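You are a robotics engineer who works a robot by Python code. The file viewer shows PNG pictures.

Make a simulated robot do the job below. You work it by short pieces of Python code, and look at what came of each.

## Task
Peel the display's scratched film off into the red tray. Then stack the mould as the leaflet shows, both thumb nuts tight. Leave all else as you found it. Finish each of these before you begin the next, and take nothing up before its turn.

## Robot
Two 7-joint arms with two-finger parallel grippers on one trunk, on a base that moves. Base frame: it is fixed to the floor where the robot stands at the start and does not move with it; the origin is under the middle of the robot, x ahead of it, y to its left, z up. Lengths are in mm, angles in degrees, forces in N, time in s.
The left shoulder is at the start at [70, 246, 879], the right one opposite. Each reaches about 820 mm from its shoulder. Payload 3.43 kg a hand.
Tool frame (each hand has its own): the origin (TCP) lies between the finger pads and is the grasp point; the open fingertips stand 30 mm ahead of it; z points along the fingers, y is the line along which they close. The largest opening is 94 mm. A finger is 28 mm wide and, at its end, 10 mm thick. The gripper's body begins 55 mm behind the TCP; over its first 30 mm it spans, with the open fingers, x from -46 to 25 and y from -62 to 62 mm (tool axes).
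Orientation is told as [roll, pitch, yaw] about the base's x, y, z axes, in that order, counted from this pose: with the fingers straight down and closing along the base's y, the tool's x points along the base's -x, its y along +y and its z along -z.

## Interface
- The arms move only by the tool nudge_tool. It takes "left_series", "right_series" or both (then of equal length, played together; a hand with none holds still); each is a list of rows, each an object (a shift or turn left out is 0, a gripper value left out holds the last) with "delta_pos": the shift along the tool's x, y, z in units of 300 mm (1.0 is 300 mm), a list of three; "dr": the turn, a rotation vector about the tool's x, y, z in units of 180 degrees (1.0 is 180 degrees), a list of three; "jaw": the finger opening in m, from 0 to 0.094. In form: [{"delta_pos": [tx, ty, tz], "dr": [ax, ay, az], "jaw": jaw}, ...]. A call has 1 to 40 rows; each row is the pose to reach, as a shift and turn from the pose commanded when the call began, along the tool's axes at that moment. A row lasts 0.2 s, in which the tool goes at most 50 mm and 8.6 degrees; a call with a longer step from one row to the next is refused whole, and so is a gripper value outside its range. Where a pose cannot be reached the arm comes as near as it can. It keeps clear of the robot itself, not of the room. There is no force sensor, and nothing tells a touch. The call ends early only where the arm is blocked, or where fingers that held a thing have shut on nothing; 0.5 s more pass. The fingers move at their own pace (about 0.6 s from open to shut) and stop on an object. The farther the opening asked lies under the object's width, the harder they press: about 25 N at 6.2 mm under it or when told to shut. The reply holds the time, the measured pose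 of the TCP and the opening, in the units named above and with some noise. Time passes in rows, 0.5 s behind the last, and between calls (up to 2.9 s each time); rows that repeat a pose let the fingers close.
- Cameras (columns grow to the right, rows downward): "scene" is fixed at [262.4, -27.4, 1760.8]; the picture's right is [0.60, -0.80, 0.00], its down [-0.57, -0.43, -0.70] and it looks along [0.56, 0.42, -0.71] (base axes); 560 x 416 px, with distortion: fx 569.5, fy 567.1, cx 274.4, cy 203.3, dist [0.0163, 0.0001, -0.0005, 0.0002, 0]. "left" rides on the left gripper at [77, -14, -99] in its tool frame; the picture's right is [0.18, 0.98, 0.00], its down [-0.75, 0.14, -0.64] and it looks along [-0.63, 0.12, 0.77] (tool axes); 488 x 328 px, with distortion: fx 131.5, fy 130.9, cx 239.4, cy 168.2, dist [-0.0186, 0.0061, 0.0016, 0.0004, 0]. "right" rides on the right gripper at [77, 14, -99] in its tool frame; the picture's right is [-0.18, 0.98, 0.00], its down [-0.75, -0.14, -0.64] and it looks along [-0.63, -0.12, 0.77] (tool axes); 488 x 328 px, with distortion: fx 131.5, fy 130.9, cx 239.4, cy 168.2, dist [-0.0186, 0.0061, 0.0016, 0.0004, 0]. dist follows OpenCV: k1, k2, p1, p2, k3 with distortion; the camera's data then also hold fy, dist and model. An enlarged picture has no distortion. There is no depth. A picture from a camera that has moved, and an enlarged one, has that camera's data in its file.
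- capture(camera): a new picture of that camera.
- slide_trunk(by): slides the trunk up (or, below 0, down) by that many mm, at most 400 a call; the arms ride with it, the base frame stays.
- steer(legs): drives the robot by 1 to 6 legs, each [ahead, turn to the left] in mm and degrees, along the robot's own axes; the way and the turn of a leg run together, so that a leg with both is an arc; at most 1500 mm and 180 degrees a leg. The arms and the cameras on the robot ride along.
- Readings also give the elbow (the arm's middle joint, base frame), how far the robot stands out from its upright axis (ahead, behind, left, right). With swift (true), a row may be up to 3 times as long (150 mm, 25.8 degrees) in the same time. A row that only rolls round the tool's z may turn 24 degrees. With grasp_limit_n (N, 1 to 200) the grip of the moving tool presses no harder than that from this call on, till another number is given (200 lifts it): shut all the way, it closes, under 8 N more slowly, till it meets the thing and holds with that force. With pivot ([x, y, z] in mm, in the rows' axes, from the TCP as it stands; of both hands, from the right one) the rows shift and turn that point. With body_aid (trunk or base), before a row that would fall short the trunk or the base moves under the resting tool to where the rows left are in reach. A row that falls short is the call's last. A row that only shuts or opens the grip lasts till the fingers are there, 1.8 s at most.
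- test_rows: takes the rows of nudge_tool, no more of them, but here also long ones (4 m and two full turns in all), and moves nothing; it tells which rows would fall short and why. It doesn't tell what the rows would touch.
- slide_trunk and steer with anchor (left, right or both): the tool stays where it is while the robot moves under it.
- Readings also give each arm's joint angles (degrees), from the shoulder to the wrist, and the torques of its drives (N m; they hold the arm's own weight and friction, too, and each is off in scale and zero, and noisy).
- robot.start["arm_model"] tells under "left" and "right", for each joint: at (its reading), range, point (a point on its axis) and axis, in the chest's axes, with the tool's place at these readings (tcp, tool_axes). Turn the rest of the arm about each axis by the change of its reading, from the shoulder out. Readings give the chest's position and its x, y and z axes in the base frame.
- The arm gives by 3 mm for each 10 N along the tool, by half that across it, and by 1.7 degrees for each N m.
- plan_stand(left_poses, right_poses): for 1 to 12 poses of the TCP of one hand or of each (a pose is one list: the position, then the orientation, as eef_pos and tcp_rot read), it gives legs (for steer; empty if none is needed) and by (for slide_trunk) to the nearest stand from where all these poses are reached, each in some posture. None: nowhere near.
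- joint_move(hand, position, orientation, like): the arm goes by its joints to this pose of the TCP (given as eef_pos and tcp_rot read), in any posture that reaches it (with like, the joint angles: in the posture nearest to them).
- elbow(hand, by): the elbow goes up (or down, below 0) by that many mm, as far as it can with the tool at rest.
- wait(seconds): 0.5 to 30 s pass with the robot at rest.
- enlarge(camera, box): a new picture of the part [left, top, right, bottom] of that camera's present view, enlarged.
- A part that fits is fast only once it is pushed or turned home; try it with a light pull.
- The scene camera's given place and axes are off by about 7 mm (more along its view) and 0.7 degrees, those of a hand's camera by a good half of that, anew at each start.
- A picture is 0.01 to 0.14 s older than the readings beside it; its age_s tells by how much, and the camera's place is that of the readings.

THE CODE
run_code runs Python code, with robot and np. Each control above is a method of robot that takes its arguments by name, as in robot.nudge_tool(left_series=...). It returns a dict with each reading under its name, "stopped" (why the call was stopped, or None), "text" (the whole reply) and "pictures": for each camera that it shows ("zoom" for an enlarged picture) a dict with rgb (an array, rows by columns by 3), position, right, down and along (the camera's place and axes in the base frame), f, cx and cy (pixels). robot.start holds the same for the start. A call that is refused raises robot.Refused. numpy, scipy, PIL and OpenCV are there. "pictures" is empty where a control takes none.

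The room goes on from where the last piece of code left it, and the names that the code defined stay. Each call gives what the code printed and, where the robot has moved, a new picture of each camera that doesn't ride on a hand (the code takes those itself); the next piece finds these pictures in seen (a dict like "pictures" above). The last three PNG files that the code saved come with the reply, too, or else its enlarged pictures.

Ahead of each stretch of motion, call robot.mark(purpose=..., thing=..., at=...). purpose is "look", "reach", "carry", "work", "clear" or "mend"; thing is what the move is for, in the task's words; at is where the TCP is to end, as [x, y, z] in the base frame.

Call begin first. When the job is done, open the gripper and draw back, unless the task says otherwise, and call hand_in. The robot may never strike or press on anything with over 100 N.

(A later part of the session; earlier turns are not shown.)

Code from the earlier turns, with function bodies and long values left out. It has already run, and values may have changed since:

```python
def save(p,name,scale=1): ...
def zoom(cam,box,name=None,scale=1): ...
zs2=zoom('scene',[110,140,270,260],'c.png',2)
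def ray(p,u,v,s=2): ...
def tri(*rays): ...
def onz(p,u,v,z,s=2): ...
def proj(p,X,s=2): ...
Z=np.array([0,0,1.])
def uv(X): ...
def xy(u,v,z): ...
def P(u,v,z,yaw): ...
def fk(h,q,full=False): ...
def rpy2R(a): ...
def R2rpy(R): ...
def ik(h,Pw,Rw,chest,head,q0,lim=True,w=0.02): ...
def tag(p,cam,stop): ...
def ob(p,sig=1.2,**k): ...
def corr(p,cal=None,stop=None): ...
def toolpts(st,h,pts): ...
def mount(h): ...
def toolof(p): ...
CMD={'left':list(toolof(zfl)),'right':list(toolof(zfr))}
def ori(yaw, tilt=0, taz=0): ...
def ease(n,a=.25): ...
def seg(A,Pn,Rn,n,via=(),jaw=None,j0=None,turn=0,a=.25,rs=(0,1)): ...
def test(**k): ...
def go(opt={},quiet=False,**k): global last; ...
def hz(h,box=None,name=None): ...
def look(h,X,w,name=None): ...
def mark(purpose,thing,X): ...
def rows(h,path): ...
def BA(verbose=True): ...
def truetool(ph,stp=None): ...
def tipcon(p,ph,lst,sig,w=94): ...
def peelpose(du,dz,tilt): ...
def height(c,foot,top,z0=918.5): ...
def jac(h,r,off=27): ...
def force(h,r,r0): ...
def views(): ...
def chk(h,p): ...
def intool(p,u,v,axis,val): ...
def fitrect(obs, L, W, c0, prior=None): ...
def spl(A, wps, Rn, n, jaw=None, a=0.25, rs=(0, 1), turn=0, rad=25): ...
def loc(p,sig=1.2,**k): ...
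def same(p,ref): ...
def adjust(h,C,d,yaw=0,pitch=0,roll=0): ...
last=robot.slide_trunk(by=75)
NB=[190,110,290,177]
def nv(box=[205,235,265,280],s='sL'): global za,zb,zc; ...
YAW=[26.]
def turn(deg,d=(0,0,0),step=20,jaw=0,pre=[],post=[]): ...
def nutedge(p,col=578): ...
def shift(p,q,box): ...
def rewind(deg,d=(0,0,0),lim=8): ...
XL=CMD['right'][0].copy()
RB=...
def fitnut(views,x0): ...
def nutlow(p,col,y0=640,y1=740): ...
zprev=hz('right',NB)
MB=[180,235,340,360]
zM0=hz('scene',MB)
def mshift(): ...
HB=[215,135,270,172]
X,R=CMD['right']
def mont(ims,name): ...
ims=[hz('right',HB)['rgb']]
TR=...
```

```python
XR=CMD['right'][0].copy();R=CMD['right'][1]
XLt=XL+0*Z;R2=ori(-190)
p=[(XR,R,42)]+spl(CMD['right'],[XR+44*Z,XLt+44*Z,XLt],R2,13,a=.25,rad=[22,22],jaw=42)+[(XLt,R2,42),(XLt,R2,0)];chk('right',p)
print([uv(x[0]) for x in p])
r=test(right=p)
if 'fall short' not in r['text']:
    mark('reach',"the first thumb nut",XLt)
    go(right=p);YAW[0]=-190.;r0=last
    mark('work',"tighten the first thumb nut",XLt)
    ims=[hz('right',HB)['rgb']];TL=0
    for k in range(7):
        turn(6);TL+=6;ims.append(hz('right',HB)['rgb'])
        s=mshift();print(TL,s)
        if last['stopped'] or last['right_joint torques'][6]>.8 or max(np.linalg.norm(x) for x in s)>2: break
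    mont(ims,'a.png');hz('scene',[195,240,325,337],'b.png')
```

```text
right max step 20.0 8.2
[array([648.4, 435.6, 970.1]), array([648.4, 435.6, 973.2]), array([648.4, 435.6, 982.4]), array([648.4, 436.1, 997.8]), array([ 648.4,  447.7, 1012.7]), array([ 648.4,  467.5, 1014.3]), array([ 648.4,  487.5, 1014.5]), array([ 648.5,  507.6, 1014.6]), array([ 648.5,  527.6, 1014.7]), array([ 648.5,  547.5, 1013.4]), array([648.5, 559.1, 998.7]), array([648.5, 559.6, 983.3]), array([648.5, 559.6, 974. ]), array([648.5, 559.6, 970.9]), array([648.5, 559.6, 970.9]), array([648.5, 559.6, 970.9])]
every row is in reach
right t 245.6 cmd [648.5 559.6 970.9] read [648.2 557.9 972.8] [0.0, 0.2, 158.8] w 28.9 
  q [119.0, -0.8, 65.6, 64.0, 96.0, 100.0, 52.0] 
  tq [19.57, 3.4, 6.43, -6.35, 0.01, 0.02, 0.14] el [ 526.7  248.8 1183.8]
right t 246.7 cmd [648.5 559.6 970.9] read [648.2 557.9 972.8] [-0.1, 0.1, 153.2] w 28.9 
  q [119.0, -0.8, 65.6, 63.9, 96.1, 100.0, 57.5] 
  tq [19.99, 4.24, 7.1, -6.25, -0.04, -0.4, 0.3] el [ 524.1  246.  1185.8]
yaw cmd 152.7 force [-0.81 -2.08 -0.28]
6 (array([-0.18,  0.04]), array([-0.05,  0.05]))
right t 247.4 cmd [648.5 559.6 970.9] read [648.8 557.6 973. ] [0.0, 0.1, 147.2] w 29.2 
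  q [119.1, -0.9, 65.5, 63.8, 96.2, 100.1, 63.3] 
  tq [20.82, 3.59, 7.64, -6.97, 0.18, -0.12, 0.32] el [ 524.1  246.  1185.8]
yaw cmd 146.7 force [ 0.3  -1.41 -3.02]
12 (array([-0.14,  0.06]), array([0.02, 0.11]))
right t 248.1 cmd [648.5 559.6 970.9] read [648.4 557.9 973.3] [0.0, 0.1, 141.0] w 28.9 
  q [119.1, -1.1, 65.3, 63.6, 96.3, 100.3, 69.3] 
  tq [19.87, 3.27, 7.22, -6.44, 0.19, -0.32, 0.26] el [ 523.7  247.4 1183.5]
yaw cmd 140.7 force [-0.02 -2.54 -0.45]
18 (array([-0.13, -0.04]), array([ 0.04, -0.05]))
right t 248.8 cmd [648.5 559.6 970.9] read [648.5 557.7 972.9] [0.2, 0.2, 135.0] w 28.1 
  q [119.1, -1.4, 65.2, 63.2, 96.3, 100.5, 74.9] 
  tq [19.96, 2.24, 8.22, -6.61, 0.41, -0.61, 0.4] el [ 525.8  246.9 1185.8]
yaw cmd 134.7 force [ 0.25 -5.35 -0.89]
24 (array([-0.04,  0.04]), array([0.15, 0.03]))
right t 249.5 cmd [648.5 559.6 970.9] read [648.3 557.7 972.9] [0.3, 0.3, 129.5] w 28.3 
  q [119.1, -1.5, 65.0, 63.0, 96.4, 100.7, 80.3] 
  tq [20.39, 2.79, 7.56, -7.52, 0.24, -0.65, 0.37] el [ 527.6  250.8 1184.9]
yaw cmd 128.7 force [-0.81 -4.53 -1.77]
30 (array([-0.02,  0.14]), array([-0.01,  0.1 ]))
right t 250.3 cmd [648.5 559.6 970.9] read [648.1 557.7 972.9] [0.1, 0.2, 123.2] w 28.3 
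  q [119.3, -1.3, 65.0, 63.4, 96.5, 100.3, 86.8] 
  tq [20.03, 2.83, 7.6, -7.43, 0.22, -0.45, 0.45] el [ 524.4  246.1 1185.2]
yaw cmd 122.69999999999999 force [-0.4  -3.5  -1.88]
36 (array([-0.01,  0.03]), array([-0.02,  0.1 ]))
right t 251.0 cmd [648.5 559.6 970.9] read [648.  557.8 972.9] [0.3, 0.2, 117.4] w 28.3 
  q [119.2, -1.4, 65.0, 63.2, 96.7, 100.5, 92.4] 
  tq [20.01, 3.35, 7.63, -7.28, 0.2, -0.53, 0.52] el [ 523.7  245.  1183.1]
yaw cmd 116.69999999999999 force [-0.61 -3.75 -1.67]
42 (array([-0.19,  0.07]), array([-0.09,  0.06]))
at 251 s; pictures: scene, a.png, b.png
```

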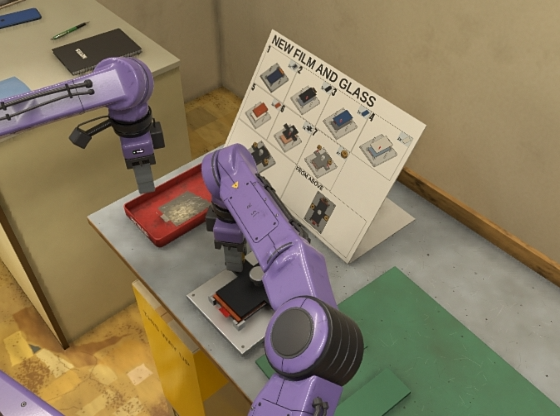

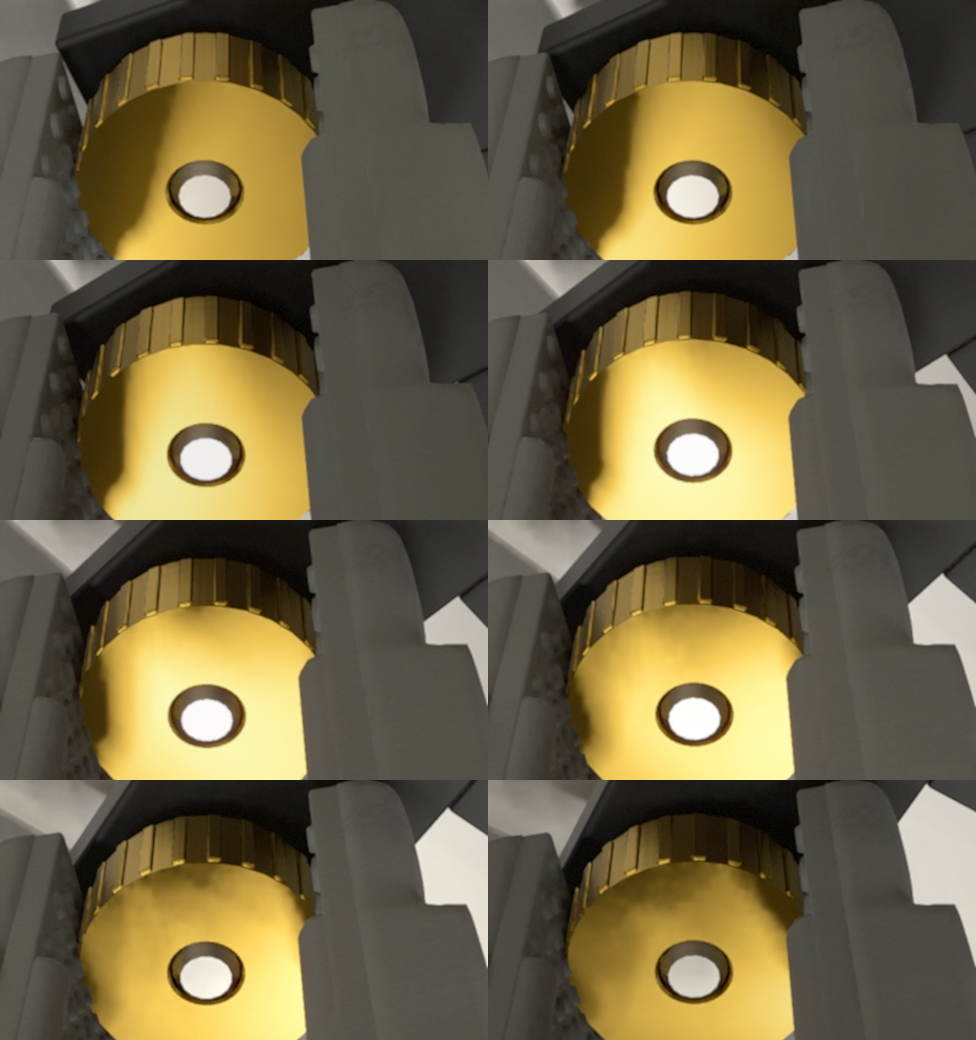

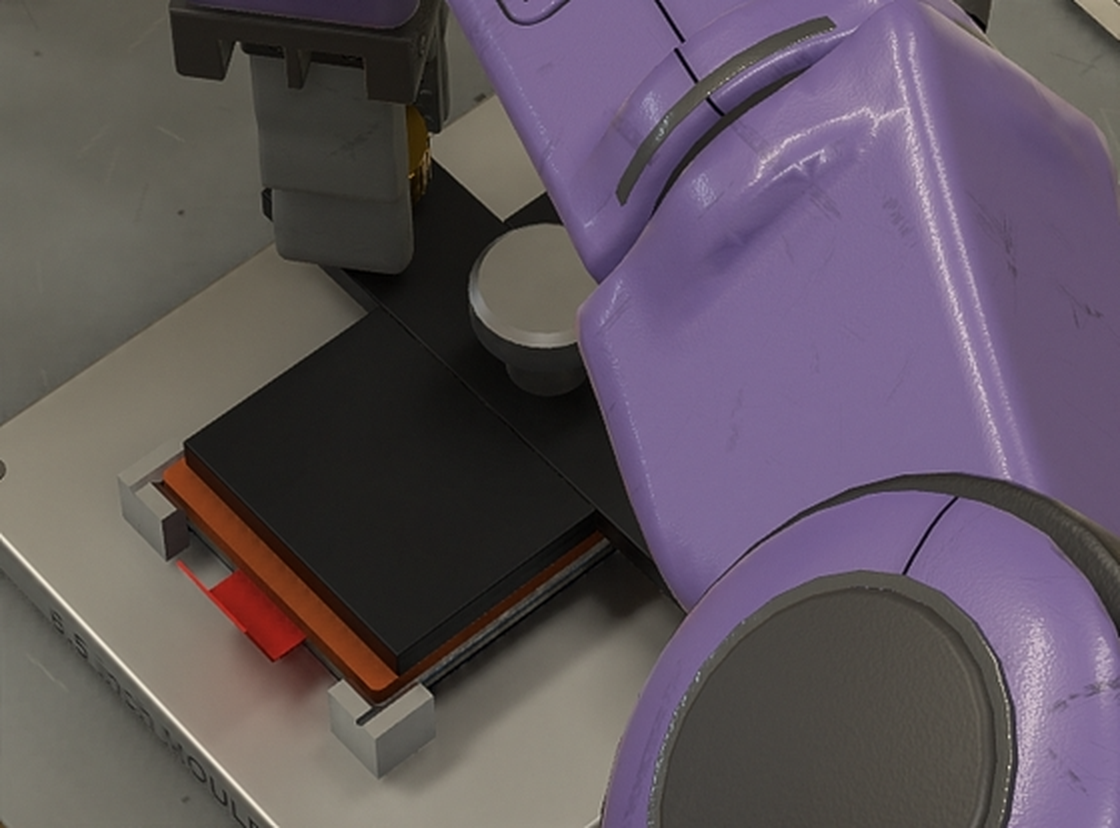

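```python
ims=[hz('right',HB)['rgb']]
for k in range(3):
    turn(6,(0,-0.25,0));TL+=6;ims.append(hz('right',HB)['rgb'])
    s=mshift();print(TL,s)
    if last['stopped'] or last['right_joint torques'][6]>.8 or max(np.linalg.norm(x) for x in s)>2: break
mont(ims,'a.png');zl25=look('left',xy(646,496,935),120,'b.png')
```

```text
right t 251.7 cmd [648.5 559.4 970.9] read [648.6 557.5 972.6] [0.4, 0.2, 111.6] w 28.6 
  q [119.3, -1.4, 64.9, 63.2, 96.8, 100.5, 98.3] 
  tq [20.12, 3.26, 7.5, -7.5, 0.19, -0.55, 0.48] el [ 523.4  248.2 1184.9]
yaw cmd 110.69999999999999 force [-0.78 -3.75 -1.83]
48 (array([-0.06,  0.2 ]), array([-0.09,  0.1 ]))
right t 252.4 cmd [648.5 559.1 970.9] read [648.6 557.5 972.8] [0.3, 0.1, 105.3] w 29.6 
  q [120.2, -1.8, 63.5, 63.1, 98.8, 99.7, 104.3] 
  tq [19.84, 4.5, 5.84, -8.4, -0.31, -0.52, 0.37] el [ 520.5  251.3 1191.2]
yaw cmd 104.69999999999999 force [-2.86 -1.19 -1.41]
54 (array([-0.09,  0.09]), array([-0.06,  0.06]))
right t 253.0 cmd [648.5 558.9 970.9] read [649.1 557.2 973.9] [0.3, 0.1, 99.1] w 29.6 
  q [120.3, -1.7, 63.4, 63.1, 99.0, 99.7, 110.3] 
  tq [20.12, 3.95, 6.25, -8.05, -0.25, -0.57, 0.34] el [ 519.1  247.  1187.7]
yaw cmd 98.69999999999999 force [-2.53 -1.96 -1.33]
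60 (array([-0.04,  0.18]), array([-0.05,  0.18]))
at 253 s; pictures: scene, a.png, b.png
```

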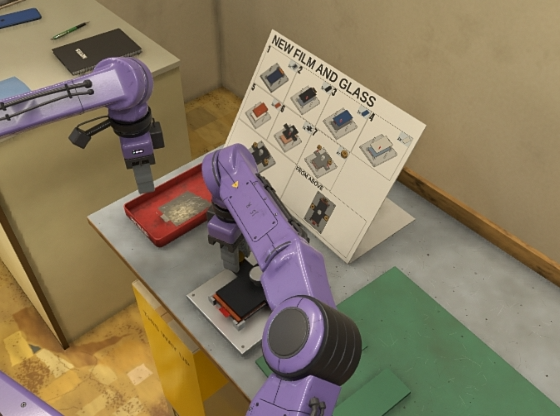

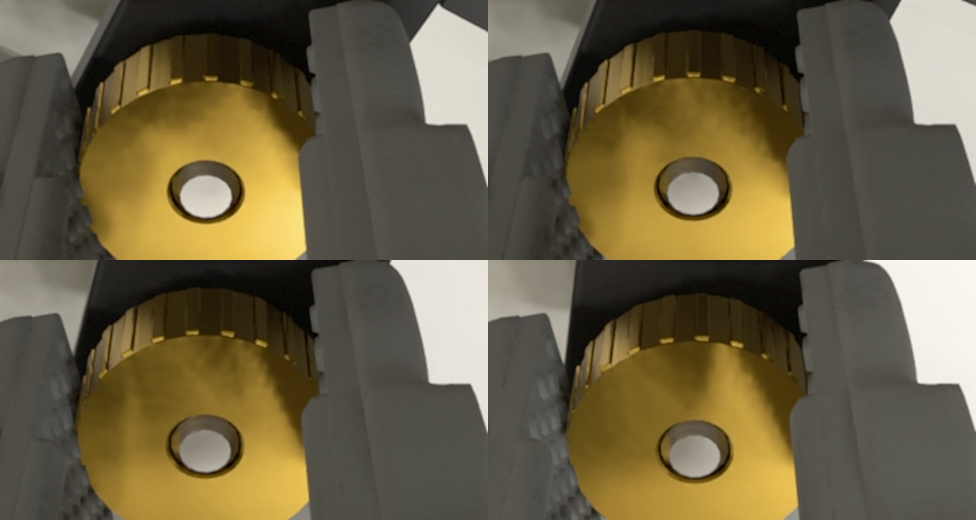

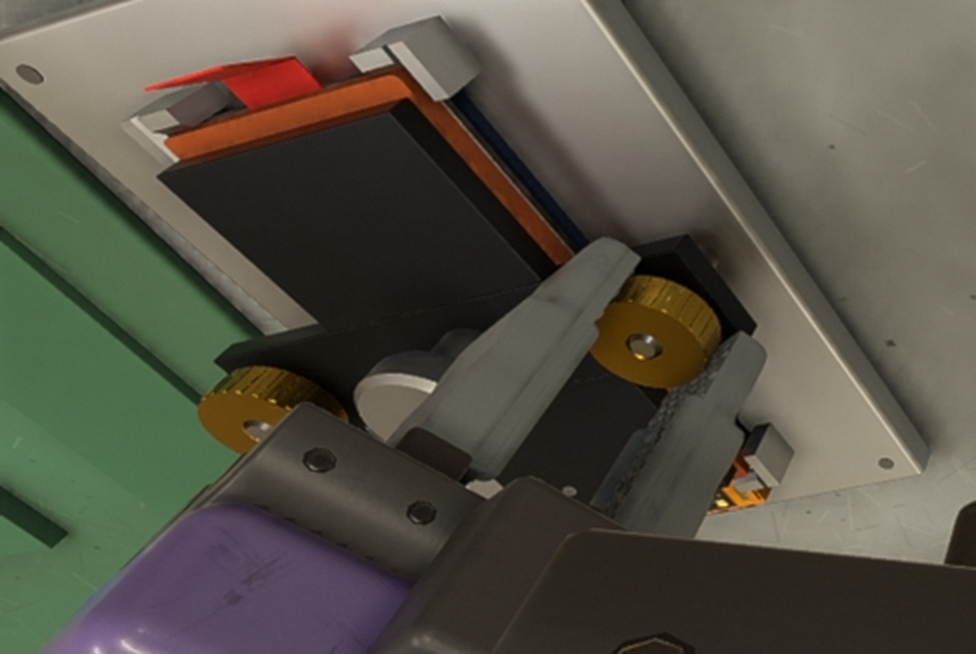

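```python
ims=[hz('right',HB)['rgb']]
for k in range(5):
    turn(6);TL+=6;ims.append(hz('right',HB)['rgb'])
    s=mshift();print(TL,s)
    if last['stopped'] or last['right_joint torques'][6]>.8 or max(np.linalg.norm(x) for x in s)>2: break
mont(ims,'a.png')
```

```text
right t 253.8 cmd [648.5 558.9 970.9] read [648.8 557.6 974. ] [0.1, -0.1, 92.9] w 29.0 
  q [120.5, -1.5, 63.5, 63.6, 99.2, 99.1, 117.0] 
  tq [20.16, 4.3, 6.49, -7.07, 0.03, -0.15, 0.22] el [ 522.   249.3 1187.2]
yaw cmd 92.69999999999999 force [-0.59 -0.51 -1.43]
66 (array([0.02, 0.17]), array([-0.06,  0.09]))
right t 254.4 cmd [648.5 558.9 970.9] read [647.5 557.9 973.9] [0.1, 0.0, 87.1] w 28.4 
  q [120.6, -1.6, 63.3, 63.6, 99.4, 99.2, 122.7] 
  tq [20.01, 4.46, 6.57, -6.93, -0.01, -0.08, 0.34] el [ 519.3  246.8 1189.2]
yaw cmd 86.69999999999999 force [-0.49 -0.1  -1.42]
72 (array([0.04, 0.11]), array([-0.03,  0.03]))
right t 255.7 cmd [648.5 558.9 970.9] read [647.5 558.4 974. ] [0.1, 0.0, 81.3] w 28.4 
  q [120.6, -1.5, 63.3, 63.7, 99.6, 98.9, 128.6] 
  tq [16.77, 4.35, 4.75, -5.18, -0.07, 0.4, 0.29] el [ 519.3  246.8 1189.2]
yaw cmd 80.69999999999999 force [0.34 2.83 4.55]
78 (array([-0.03,  0.22]), array([-0.05,  0.09]))
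right t 256.3 cmd [648.5 558.9 970.9] read [648.5 556.9 973.6] [0.1, -0.2, 75.0] w 29.0 
  q [120.8, -1.3, 63.2, 64.0, 99.7, 98.6, 134.9] 
  tq [17.52, 3.83, 4.94, -5.38, 0.16, 0.3, 0.39] el [ 521.5  246.1 1190.4]
yaw cmd 74.69999999999999 force [0.74 1.66 3.84]
84 (array([-0.06,  0.14]), array([0.  , 0.13]))
right t 257.0 cmd [648.5 558.9 970.9] read [648.3 556.9 973.4] [0.0, -0.2, 69.1] w 29.1 
  q [120.9, -1.4, 63.0, 64.1, 99.9, 98.5, 141.1] 
  tq [16.99, 3.31, 5.33, -5.17, 0.24, 0.14, 0.37] el [ 518.5  245.1 1189.3]
yaw cmd 68.69999999999999 force [0.81 0.21 4.7 ]
90 (array([-0.05,  0.16]), array([0.01, 0.09]))
at 257 s; pictures: scene, a.png
```

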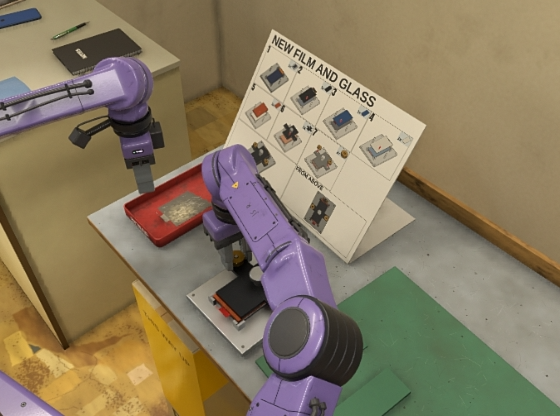

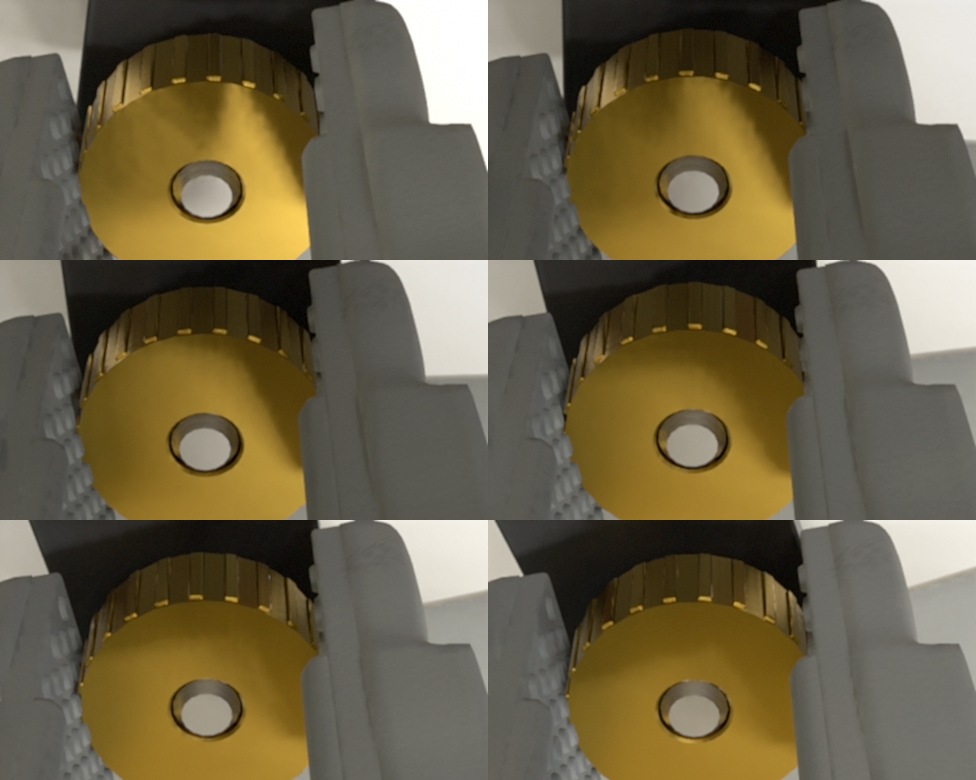

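```python
X,R=CMD['right'];Xe=xy(590,250,1080);Re=ori(-230)
p=[(X,R,44)]+spl(CMD['right'],[X+75*Z,Xe],Re,16,a=.3,rad=[32],jaw=44,rs=(.1,1))
p=[(a,b,44 if i<8 else 94) for i,(a,b,c) in enumerate(p)];chk('right',p)
pl_=[(CMD['left'][0],CMD['left'][1],24 if i<8 else 94) for i in range(len(p))]
r=test(right=p,left=pl_)
if 'fall short' not in r['text']:
    mark('clear',"the stacked mould",Xe)
    go(right=p,left=pl_)
    zf=hz('scene',[195,240,325,337],'a.png')
    zlf=look('left',xy(646,496,935),130,'b.png')
    ztr=hz('scene',[110,140,270,260],'c.png')
```

```text
right max step 34.0 5.0
every row is in reach
right t 261.2 cmd [ 590.  250. 1080.] read [ 589.9  249.8 1082.6] [0.1, -0.1, 118.5] w 94.1 
  q [153.5, 55.9, 56.6, 114.7, 87.0, 120.4, 76.7] 
  tq [9.97, -5.3, 6.91, -5.7, 0.01, 0.09, 0.13] el [ 444.6  -46.6 1211.8]
left t 261.2 cmd [ 590.  745. 1070.] read [ 590.4  745.  1070.3] [0.1, -0.1, -36.0] w 93.8 
  q [136.9, 39.7, 56.6, 83.3, -17.6, -115.8, 31.7] 
  tq [16.45, -3.38, 9.3, -4.17, 0.0, -0.05, 0.05] el [ 267.7  824.6 1217.2]
at 261 s; pictures: scene, a.png, b.png, c.png
```

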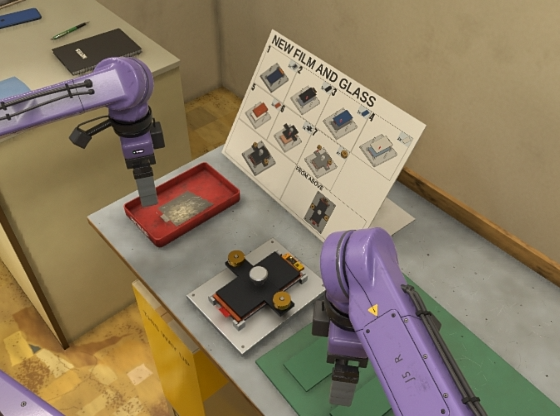

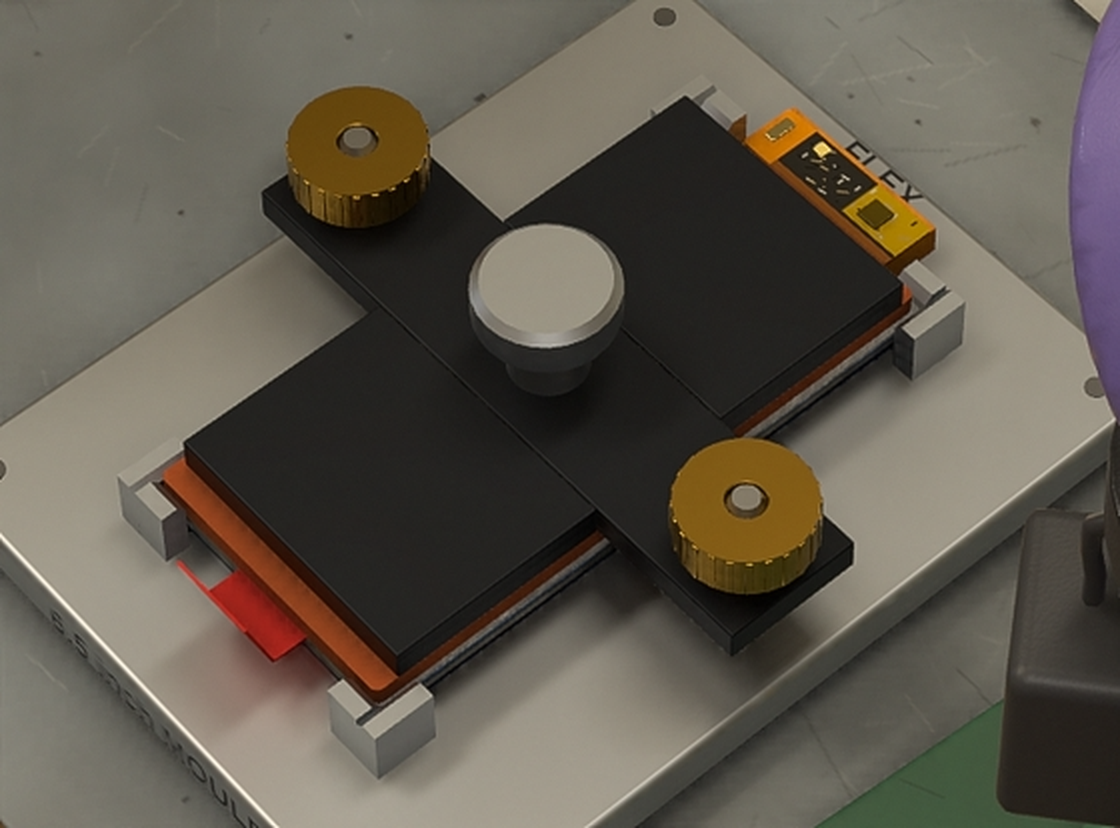

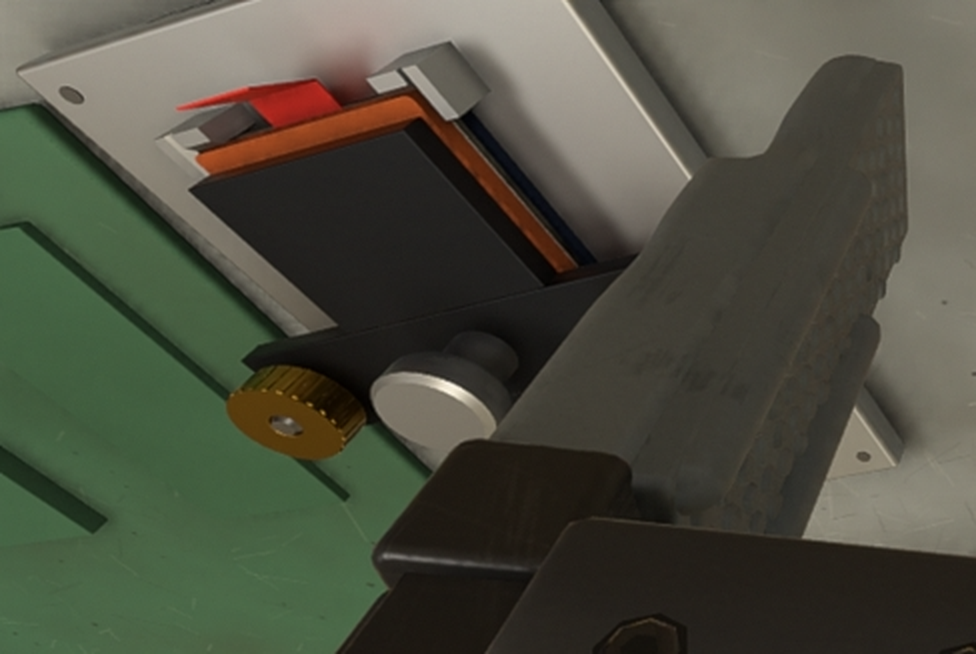

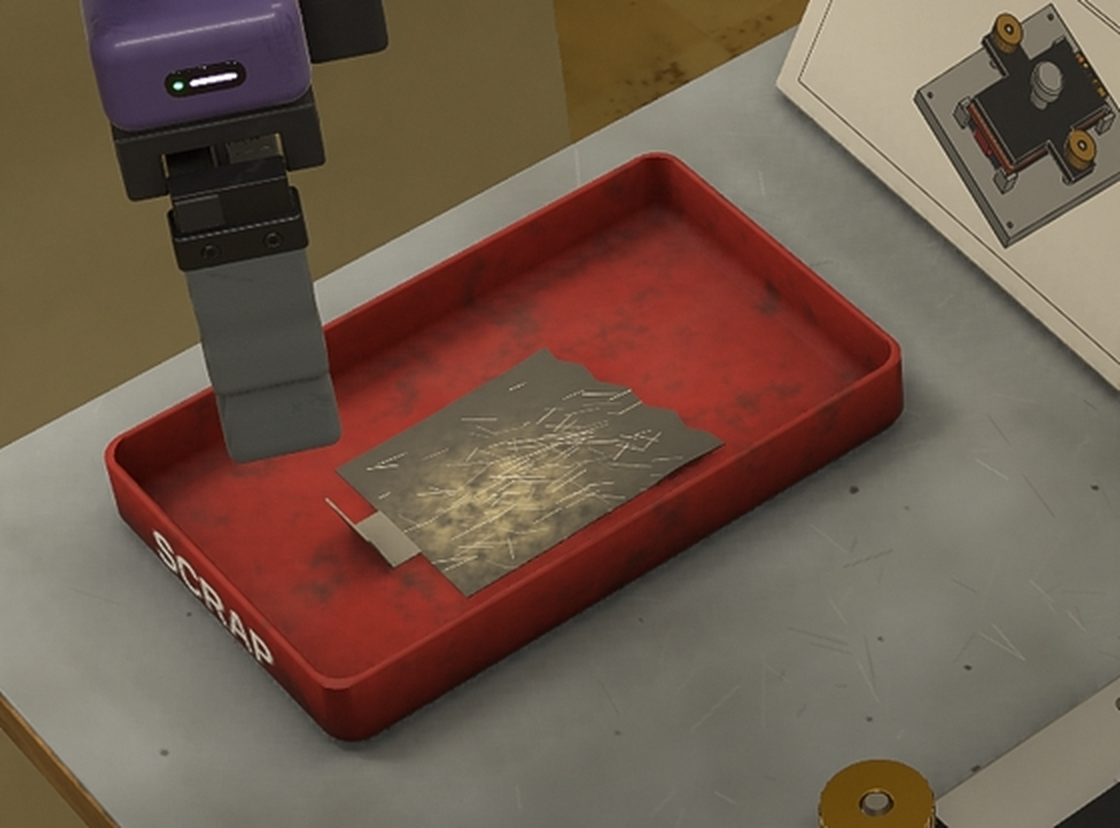

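```python
look('right',xy(646,470,935),130,'a.png');hz('scene',[205,285,275,337],'b.png')
print('tray shift',uv(onz(corr(ztr),348,741,903.2))-uv(onz(corr(zs2),368,731,903.2)))
```

```text
tray shift [-6.5  0.7  0. ]
at 261 s; pictures: a.png, b.png
```

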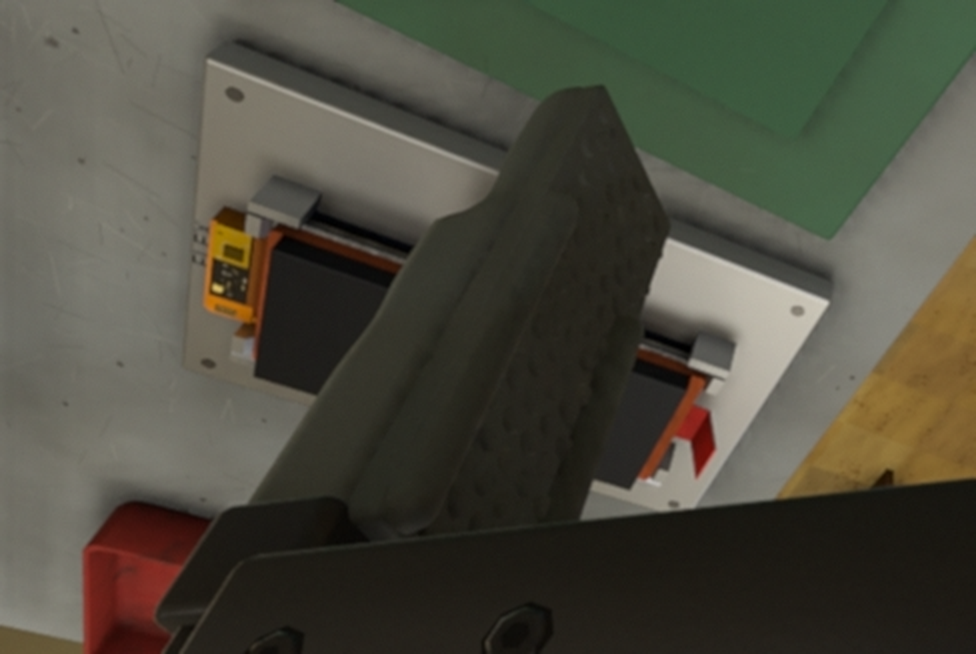

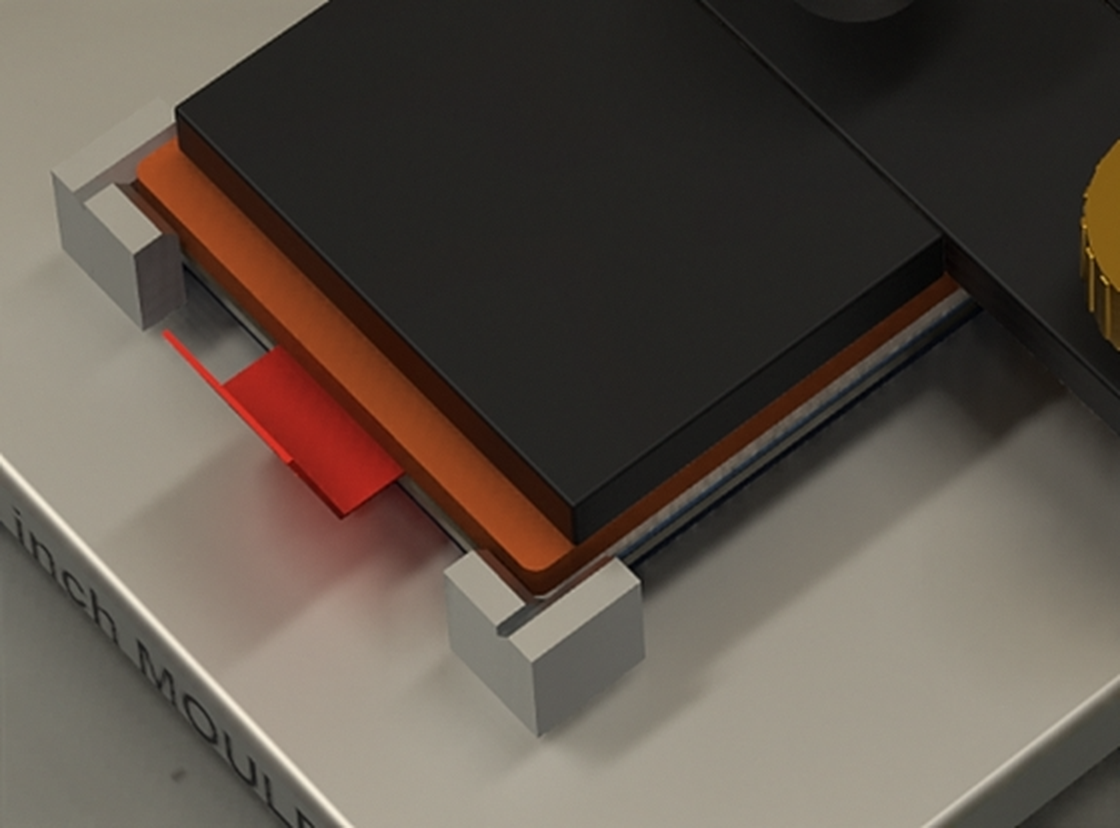

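Request:
hand_in()

```text
Handed in.
```

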